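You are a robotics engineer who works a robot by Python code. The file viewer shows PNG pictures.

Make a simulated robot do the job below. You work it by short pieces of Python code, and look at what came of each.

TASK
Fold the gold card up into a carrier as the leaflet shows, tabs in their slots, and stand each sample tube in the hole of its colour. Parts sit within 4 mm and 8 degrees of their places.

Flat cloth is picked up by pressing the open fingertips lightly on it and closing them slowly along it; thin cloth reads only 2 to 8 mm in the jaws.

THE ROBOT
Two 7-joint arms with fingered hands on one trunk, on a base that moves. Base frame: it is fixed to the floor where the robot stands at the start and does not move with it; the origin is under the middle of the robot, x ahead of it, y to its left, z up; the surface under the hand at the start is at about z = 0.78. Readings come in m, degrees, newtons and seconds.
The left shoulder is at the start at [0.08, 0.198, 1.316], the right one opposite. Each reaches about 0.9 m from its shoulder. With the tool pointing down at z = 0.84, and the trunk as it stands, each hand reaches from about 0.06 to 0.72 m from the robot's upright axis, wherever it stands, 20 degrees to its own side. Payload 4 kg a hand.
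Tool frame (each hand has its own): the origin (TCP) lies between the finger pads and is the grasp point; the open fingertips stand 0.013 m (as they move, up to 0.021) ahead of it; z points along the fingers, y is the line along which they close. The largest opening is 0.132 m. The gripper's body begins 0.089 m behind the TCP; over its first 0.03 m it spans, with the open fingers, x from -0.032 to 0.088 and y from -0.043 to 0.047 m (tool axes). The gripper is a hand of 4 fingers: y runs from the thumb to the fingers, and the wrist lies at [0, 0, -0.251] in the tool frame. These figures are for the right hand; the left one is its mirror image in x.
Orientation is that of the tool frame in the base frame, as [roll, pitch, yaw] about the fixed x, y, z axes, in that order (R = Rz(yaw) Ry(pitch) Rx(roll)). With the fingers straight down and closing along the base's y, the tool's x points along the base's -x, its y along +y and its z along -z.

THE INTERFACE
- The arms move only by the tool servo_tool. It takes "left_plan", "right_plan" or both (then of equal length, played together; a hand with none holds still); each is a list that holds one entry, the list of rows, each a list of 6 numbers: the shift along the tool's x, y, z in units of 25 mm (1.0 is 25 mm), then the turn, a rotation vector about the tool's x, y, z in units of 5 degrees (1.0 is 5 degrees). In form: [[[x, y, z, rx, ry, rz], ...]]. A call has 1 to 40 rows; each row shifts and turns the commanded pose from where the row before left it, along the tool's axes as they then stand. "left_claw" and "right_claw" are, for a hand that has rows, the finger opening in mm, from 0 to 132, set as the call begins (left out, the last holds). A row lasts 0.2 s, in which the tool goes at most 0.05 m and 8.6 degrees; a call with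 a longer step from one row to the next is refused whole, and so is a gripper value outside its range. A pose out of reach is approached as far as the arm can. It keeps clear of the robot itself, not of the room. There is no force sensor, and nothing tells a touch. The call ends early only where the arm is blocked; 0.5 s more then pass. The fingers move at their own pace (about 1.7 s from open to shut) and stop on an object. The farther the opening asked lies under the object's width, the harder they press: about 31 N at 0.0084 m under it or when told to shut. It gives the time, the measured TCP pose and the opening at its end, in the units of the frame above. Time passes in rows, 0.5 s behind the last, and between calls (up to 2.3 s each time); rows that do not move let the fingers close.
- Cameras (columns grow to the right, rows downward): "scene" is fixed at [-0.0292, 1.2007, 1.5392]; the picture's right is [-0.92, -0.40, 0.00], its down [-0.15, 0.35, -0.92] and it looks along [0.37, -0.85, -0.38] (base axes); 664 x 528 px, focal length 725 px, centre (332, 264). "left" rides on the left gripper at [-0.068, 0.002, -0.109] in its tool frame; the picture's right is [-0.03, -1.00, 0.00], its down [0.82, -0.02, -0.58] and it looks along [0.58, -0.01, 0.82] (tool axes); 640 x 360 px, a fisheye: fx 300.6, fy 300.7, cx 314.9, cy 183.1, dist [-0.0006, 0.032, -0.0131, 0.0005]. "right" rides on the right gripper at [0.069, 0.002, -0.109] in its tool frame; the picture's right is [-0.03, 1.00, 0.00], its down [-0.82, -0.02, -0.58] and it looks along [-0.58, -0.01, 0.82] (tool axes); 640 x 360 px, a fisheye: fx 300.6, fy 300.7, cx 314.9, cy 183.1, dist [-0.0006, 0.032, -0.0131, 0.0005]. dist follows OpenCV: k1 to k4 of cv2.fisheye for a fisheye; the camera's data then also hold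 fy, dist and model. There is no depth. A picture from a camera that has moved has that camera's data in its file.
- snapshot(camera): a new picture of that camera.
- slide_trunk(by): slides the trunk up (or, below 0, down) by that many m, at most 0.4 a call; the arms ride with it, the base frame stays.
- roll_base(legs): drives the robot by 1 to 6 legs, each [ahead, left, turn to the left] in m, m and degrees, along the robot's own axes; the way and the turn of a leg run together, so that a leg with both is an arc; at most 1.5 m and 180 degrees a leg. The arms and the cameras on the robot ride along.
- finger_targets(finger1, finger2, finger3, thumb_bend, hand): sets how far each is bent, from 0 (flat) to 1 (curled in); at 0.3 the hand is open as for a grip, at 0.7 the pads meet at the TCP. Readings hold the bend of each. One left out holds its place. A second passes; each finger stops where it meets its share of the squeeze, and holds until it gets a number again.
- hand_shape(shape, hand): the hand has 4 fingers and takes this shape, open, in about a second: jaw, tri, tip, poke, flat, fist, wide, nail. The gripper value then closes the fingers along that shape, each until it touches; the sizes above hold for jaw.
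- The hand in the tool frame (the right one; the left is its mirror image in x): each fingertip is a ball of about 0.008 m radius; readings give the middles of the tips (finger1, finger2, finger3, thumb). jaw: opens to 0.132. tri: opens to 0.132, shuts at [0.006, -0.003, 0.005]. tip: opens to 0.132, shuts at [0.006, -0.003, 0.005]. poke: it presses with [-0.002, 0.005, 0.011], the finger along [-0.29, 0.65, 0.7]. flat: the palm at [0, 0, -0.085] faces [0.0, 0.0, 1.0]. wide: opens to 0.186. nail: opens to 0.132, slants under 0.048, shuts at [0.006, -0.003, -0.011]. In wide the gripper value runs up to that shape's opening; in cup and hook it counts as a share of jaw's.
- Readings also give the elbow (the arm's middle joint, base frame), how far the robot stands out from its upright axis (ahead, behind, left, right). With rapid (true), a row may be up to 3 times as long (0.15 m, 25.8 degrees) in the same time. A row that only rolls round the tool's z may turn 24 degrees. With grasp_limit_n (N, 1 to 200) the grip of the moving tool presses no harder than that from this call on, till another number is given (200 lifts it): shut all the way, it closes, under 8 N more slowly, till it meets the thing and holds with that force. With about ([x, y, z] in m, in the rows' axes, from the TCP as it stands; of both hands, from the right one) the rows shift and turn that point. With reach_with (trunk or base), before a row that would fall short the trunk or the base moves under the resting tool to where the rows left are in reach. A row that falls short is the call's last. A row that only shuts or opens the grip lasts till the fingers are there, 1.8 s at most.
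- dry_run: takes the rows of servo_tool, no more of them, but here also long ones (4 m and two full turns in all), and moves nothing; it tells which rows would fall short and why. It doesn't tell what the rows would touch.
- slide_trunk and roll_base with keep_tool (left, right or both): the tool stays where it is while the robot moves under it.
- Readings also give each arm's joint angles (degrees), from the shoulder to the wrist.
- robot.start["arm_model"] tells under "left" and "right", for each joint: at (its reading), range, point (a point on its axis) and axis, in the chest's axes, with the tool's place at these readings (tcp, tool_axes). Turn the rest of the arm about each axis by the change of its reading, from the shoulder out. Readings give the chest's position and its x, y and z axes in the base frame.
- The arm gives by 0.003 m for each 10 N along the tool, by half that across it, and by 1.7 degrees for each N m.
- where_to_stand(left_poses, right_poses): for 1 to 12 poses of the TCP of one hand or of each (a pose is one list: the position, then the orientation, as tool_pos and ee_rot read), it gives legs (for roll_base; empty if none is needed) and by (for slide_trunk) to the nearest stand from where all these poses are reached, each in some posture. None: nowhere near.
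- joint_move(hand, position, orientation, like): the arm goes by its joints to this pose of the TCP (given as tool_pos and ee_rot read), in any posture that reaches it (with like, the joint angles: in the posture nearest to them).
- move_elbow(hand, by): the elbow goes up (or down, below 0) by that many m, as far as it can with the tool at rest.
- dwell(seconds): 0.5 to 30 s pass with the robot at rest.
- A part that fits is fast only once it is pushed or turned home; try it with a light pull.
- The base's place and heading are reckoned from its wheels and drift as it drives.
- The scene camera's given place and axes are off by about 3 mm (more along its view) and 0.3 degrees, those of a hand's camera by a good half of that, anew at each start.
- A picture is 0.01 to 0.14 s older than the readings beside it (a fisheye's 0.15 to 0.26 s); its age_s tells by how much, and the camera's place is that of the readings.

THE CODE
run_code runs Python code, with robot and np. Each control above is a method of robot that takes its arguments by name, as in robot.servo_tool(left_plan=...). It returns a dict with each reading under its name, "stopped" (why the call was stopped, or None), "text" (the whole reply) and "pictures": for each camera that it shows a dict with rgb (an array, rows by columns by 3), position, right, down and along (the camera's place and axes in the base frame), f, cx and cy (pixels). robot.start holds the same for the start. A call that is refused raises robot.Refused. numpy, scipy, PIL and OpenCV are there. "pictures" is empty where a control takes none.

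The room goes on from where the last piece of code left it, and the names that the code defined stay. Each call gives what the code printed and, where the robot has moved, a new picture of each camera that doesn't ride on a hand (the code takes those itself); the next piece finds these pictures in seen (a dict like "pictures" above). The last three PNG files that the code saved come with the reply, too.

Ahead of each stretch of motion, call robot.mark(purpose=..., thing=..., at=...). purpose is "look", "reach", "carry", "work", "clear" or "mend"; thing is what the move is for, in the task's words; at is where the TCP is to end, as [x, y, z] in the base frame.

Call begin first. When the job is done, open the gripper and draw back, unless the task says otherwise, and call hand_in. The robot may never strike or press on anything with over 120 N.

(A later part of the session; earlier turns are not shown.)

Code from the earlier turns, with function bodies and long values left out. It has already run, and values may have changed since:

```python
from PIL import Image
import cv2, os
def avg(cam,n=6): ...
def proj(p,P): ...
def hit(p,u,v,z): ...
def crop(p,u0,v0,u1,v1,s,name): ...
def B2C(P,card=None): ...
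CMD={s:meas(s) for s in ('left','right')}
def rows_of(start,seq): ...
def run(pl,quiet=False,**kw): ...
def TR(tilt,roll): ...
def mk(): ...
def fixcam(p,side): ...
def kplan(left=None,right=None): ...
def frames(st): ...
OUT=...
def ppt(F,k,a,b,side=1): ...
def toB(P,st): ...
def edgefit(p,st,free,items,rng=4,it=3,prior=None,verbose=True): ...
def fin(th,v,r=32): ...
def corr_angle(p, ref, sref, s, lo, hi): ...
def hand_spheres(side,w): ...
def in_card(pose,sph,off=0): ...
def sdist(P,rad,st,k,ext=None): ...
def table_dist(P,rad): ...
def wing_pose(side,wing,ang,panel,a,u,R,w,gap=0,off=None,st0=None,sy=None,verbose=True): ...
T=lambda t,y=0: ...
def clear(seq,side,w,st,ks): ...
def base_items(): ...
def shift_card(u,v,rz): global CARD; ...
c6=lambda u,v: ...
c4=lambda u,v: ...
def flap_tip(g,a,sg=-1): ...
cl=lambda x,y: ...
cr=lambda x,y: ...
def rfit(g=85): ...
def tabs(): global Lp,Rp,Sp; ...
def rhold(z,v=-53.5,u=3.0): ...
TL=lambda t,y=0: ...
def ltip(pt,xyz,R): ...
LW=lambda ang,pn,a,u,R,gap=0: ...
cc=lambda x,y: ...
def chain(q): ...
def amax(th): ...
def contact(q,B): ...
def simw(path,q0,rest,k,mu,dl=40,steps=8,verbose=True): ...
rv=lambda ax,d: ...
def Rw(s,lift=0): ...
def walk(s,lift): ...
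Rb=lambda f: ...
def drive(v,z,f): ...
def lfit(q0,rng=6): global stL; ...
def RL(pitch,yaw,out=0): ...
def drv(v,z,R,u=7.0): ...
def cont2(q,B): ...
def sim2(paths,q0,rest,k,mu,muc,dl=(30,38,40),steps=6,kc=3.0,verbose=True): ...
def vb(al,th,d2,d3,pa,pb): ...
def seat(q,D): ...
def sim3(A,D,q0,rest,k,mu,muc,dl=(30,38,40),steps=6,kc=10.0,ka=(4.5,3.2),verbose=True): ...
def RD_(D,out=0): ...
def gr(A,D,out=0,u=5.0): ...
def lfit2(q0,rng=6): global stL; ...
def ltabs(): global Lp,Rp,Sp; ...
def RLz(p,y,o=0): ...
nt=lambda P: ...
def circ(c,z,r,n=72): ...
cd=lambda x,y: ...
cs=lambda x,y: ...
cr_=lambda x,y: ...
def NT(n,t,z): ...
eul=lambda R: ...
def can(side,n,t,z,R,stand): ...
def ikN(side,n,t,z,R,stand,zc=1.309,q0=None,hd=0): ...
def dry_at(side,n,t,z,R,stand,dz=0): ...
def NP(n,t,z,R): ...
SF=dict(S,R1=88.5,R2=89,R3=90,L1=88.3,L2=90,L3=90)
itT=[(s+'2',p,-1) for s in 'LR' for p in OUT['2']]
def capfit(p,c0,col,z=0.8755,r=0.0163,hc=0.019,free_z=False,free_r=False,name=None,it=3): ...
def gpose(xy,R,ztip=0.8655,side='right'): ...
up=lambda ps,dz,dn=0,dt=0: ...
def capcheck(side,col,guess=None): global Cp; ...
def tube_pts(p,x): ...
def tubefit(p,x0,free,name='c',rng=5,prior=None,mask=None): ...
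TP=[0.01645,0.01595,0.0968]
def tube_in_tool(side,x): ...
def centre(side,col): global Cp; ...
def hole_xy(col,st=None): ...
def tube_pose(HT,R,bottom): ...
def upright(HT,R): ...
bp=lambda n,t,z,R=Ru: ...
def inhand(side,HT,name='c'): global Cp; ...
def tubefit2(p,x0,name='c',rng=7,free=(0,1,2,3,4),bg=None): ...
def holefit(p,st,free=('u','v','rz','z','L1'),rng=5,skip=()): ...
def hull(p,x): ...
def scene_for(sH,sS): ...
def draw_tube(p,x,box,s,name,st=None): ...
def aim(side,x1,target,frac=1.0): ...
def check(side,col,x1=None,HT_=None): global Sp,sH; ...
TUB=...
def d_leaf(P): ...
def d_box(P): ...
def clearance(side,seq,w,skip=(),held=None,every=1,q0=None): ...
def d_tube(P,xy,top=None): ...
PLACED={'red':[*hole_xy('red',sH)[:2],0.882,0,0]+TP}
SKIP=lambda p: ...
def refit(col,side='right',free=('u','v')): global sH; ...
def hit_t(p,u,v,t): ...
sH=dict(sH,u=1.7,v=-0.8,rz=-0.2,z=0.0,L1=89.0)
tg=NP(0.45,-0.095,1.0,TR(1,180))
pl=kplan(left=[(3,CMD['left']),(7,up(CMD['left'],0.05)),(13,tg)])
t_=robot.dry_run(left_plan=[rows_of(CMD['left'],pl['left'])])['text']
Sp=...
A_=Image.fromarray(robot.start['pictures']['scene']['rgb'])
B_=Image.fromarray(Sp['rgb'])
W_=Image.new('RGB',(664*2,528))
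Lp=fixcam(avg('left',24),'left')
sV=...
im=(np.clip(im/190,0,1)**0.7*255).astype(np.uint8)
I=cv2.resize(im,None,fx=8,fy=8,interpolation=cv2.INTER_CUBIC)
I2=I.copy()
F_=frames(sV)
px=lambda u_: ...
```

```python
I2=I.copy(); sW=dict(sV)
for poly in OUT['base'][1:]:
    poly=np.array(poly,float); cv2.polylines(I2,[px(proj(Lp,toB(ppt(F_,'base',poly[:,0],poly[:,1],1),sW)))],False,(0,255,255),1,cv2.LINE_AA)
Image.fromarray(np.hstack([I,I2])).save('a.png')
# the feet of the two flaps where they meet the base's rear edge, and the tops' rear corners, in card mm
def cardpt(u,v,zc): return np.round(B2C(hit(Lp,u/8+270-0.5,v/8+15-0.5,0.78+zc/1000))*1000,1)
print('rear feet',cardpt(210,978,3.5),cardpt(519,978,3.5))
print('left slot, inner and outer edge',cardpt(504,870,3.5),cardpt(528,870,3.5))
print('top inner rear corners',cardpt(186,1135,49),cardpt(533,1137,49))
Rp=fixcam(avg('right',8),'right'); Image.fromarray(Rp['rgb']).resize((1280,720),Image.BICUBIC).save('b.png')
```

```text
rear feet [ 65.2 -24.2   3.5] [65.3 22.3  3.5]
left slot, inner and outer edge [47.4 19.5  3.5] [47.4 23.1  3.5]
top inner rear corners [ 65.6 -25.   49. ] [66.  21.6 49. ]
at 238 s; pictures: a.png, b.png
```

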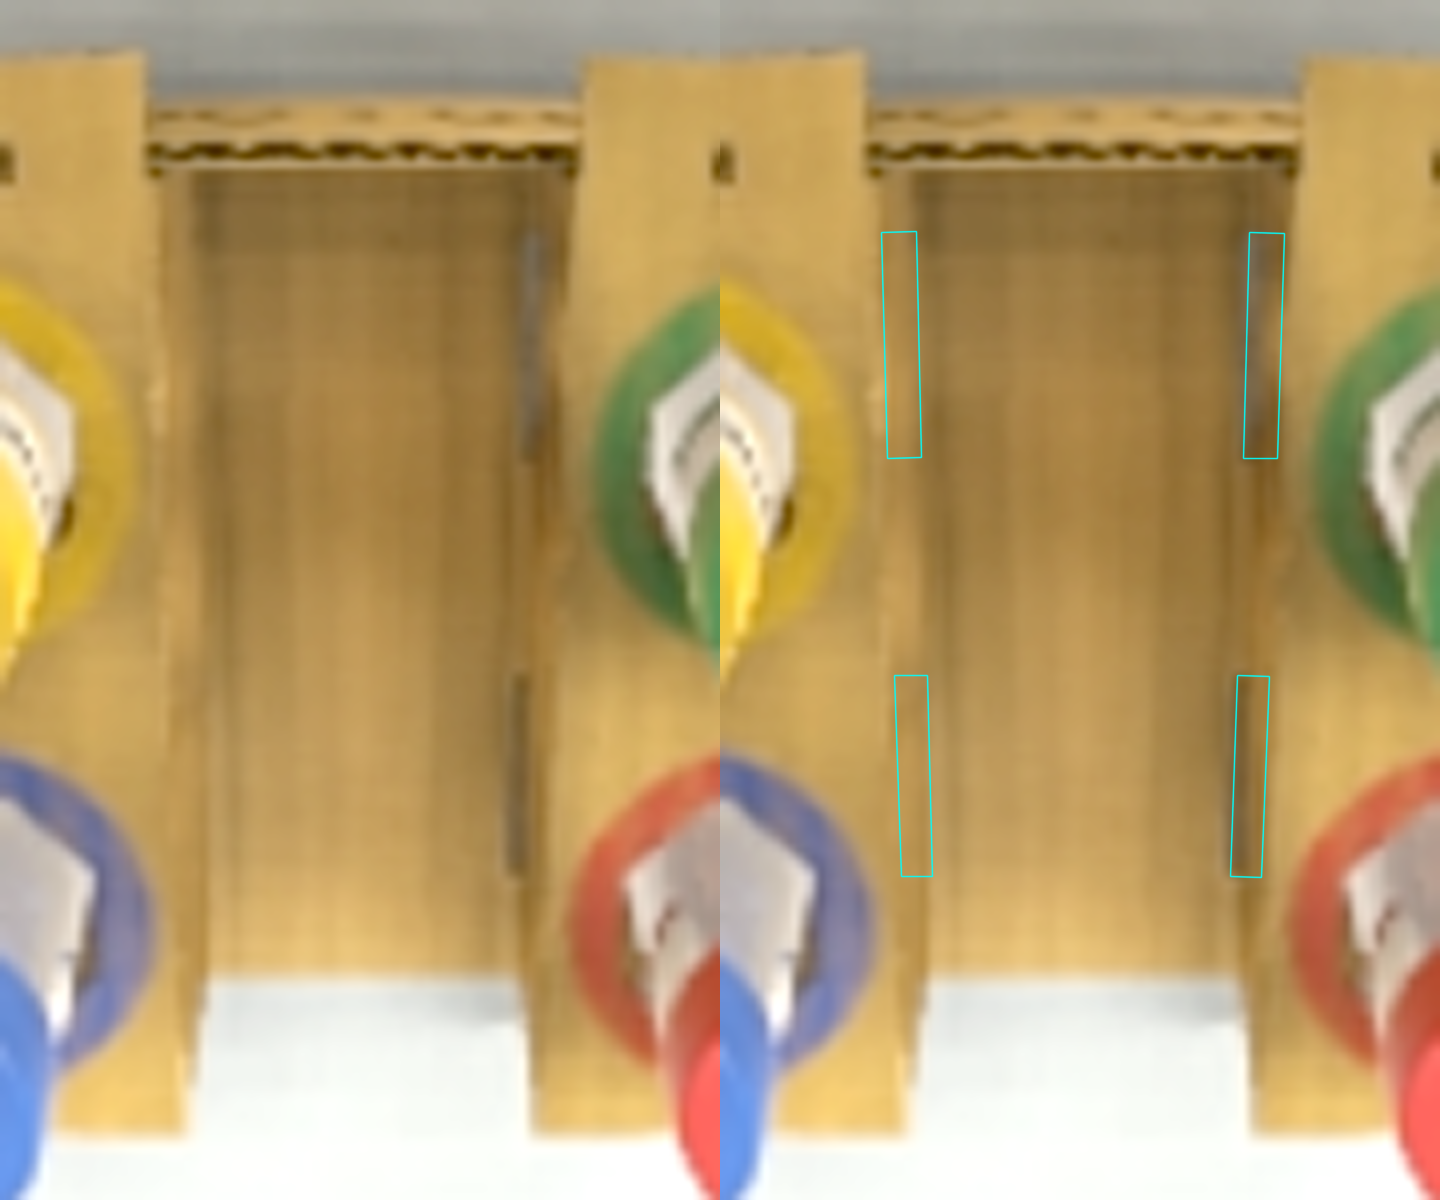

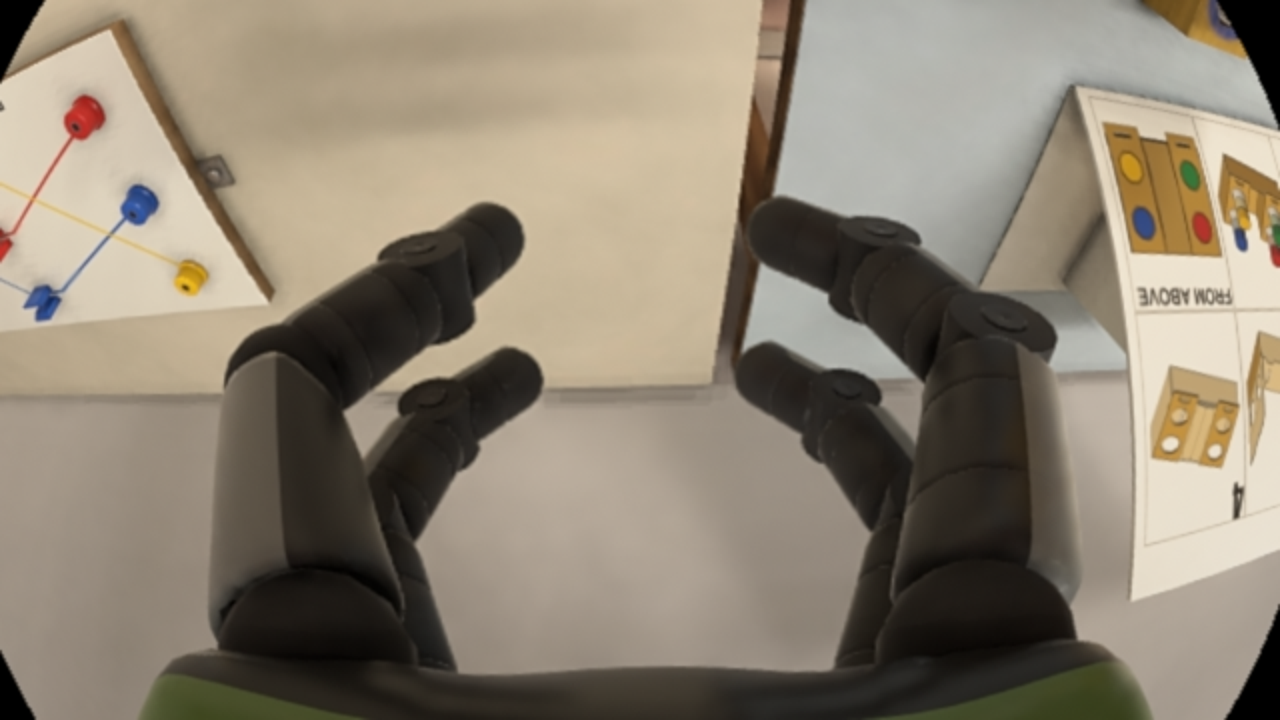

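```python
tg=NP(0.53,0.15,1.06,TR(18,180))
pl=kplan(left=[(10,tg)],right=[(10,CMD['right'])])
clearance('left',pl['left'],100,every=3)
t_=robot.dry_run(left_plan=[rows_of(CMD['left'],pl['left'])])['text']; print(t_[:100])
if 'every row is in reach' in t_:
    robot.mark(purpose='clear',thing='carrier with the sample tubes',at=[float(v) for v in tg[0]])
    r=run(pl,left_claw=100,right_claw=100)
    S_end=avg('scene',10); crop(S_end,330,260,430,355,10,'b')
    a_=Sp['rgb'][270:352,332:428].astype(float); b_=S_end['rgb'][270:352,332:428].astype(float)
    print('shift of the carrier in the scene picture, px',cv2.phaseCorrelate(a_.mean(2),b_.mean(2)))
```

```text
0 [ 0.4522 -0.0881] 1.002 {} elb [0.3119 0.1709] 1.156 [-62, -33, 72, 75, 115, 152, 88] 
3 [ 0.4782 -0.0088] 1.021 {} elb [0.2814 0.2243] 1.159 [-54, -48, 75, 91, 111, 151, 79] 
6 [0.5127 0.0971] 1.047 {} elb [0.2245 0.2577] 1.158 [-35, -60, 69, 113, 115, 143, 66] 
9 [0.53 0.15] 1.06 {} elb [0.1982 0.2449] 1.155 [-20, -60, 64, 121, 121, 138, 55] 
every row is in reach
left fingertips at the last pose, as now bent (base frame): [[0.527, 0.018, 1.
t 240.0 stopped None robot [0.2097, -0.0253, -11.3] chest [0.2106, -0.0266, 1.3897]
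left card mm [ 56.6 241.7 278.7] rot [-179.8, -18.1, -11.1] w 0.0999 q [-20.4, -59.2, 64.1, 123.0, 116.4, 143.6, 50.6]
    tips [[40.4, 184.1, 267.1], [73.3, 183.9, 278.7], [76.7, 298.1, 279.9], [41.4, 299.5, 268.1]]
right card mm [  92.8 -370.4  210.2] rot [179.6, 20.2, 168.8] w 0.0989 q [53.3, -12.7, 37.8, 98.4, 141.2, 142.9, -11.6]
    tips [[79.2, -312.3, 199.9], [112.4, -314.4, 212.1], [110.7, -429.6, 210.7], [76.0, -426.6, 197.9]]
left meas-cmd mm [-0.6  0.7 -1.3] deg [ 0.2 -0.1 -0. ]
right meas-cmd mm [ 0.5 -0.3  0.2] deg [ 0.4 -0.2 -0.1]
shift of the carrier in the scene picture, px ((-0.05988493738513512, -0.004226709318203348), 0.7852908814407039)
at 240 s; pictures: scene, b.png
```

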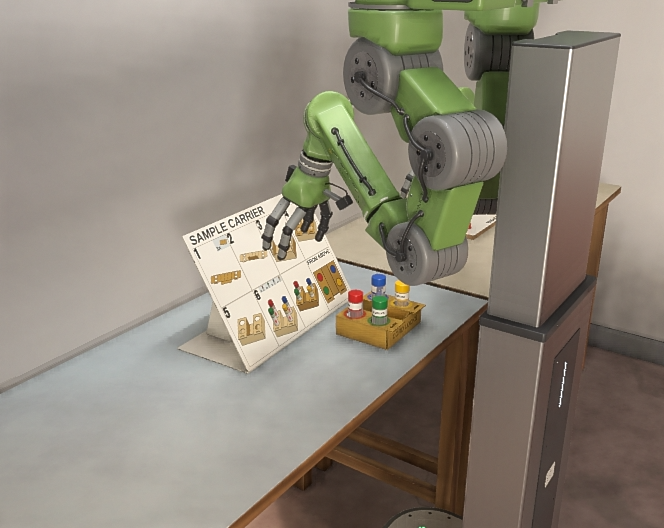

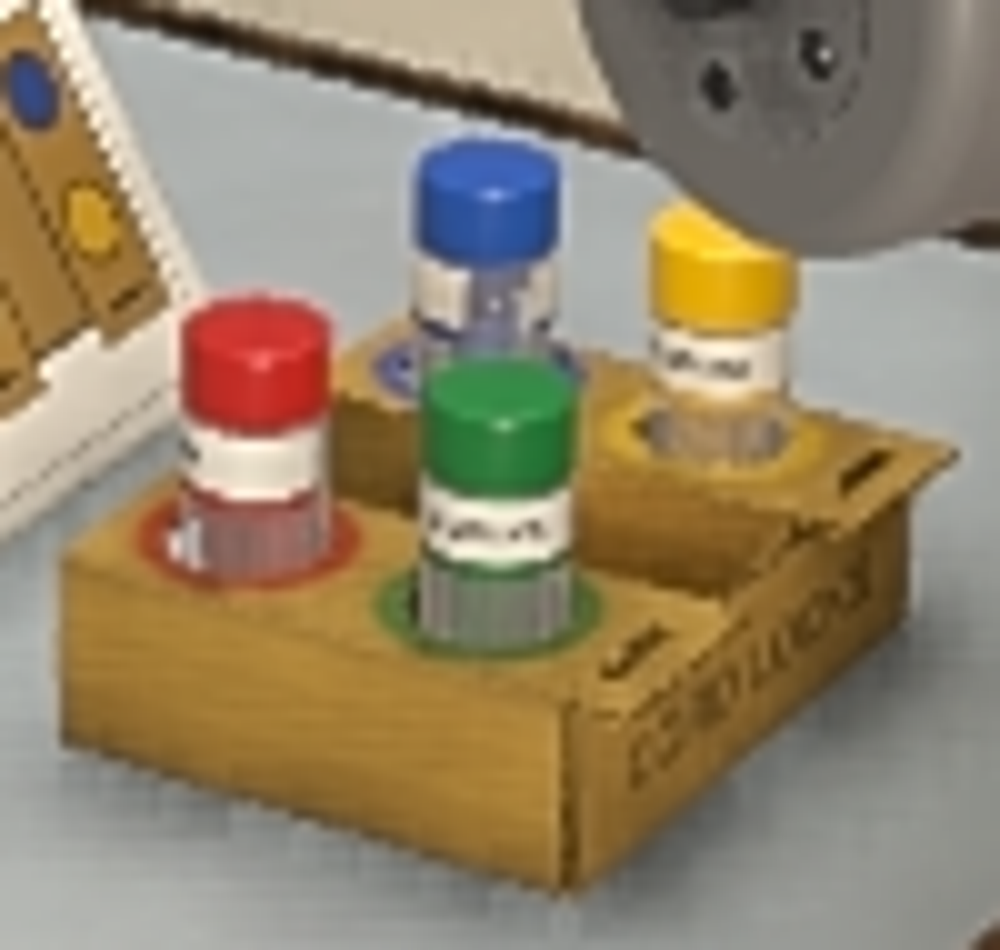

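Request:
hand_in()

```text
Handed in.
```

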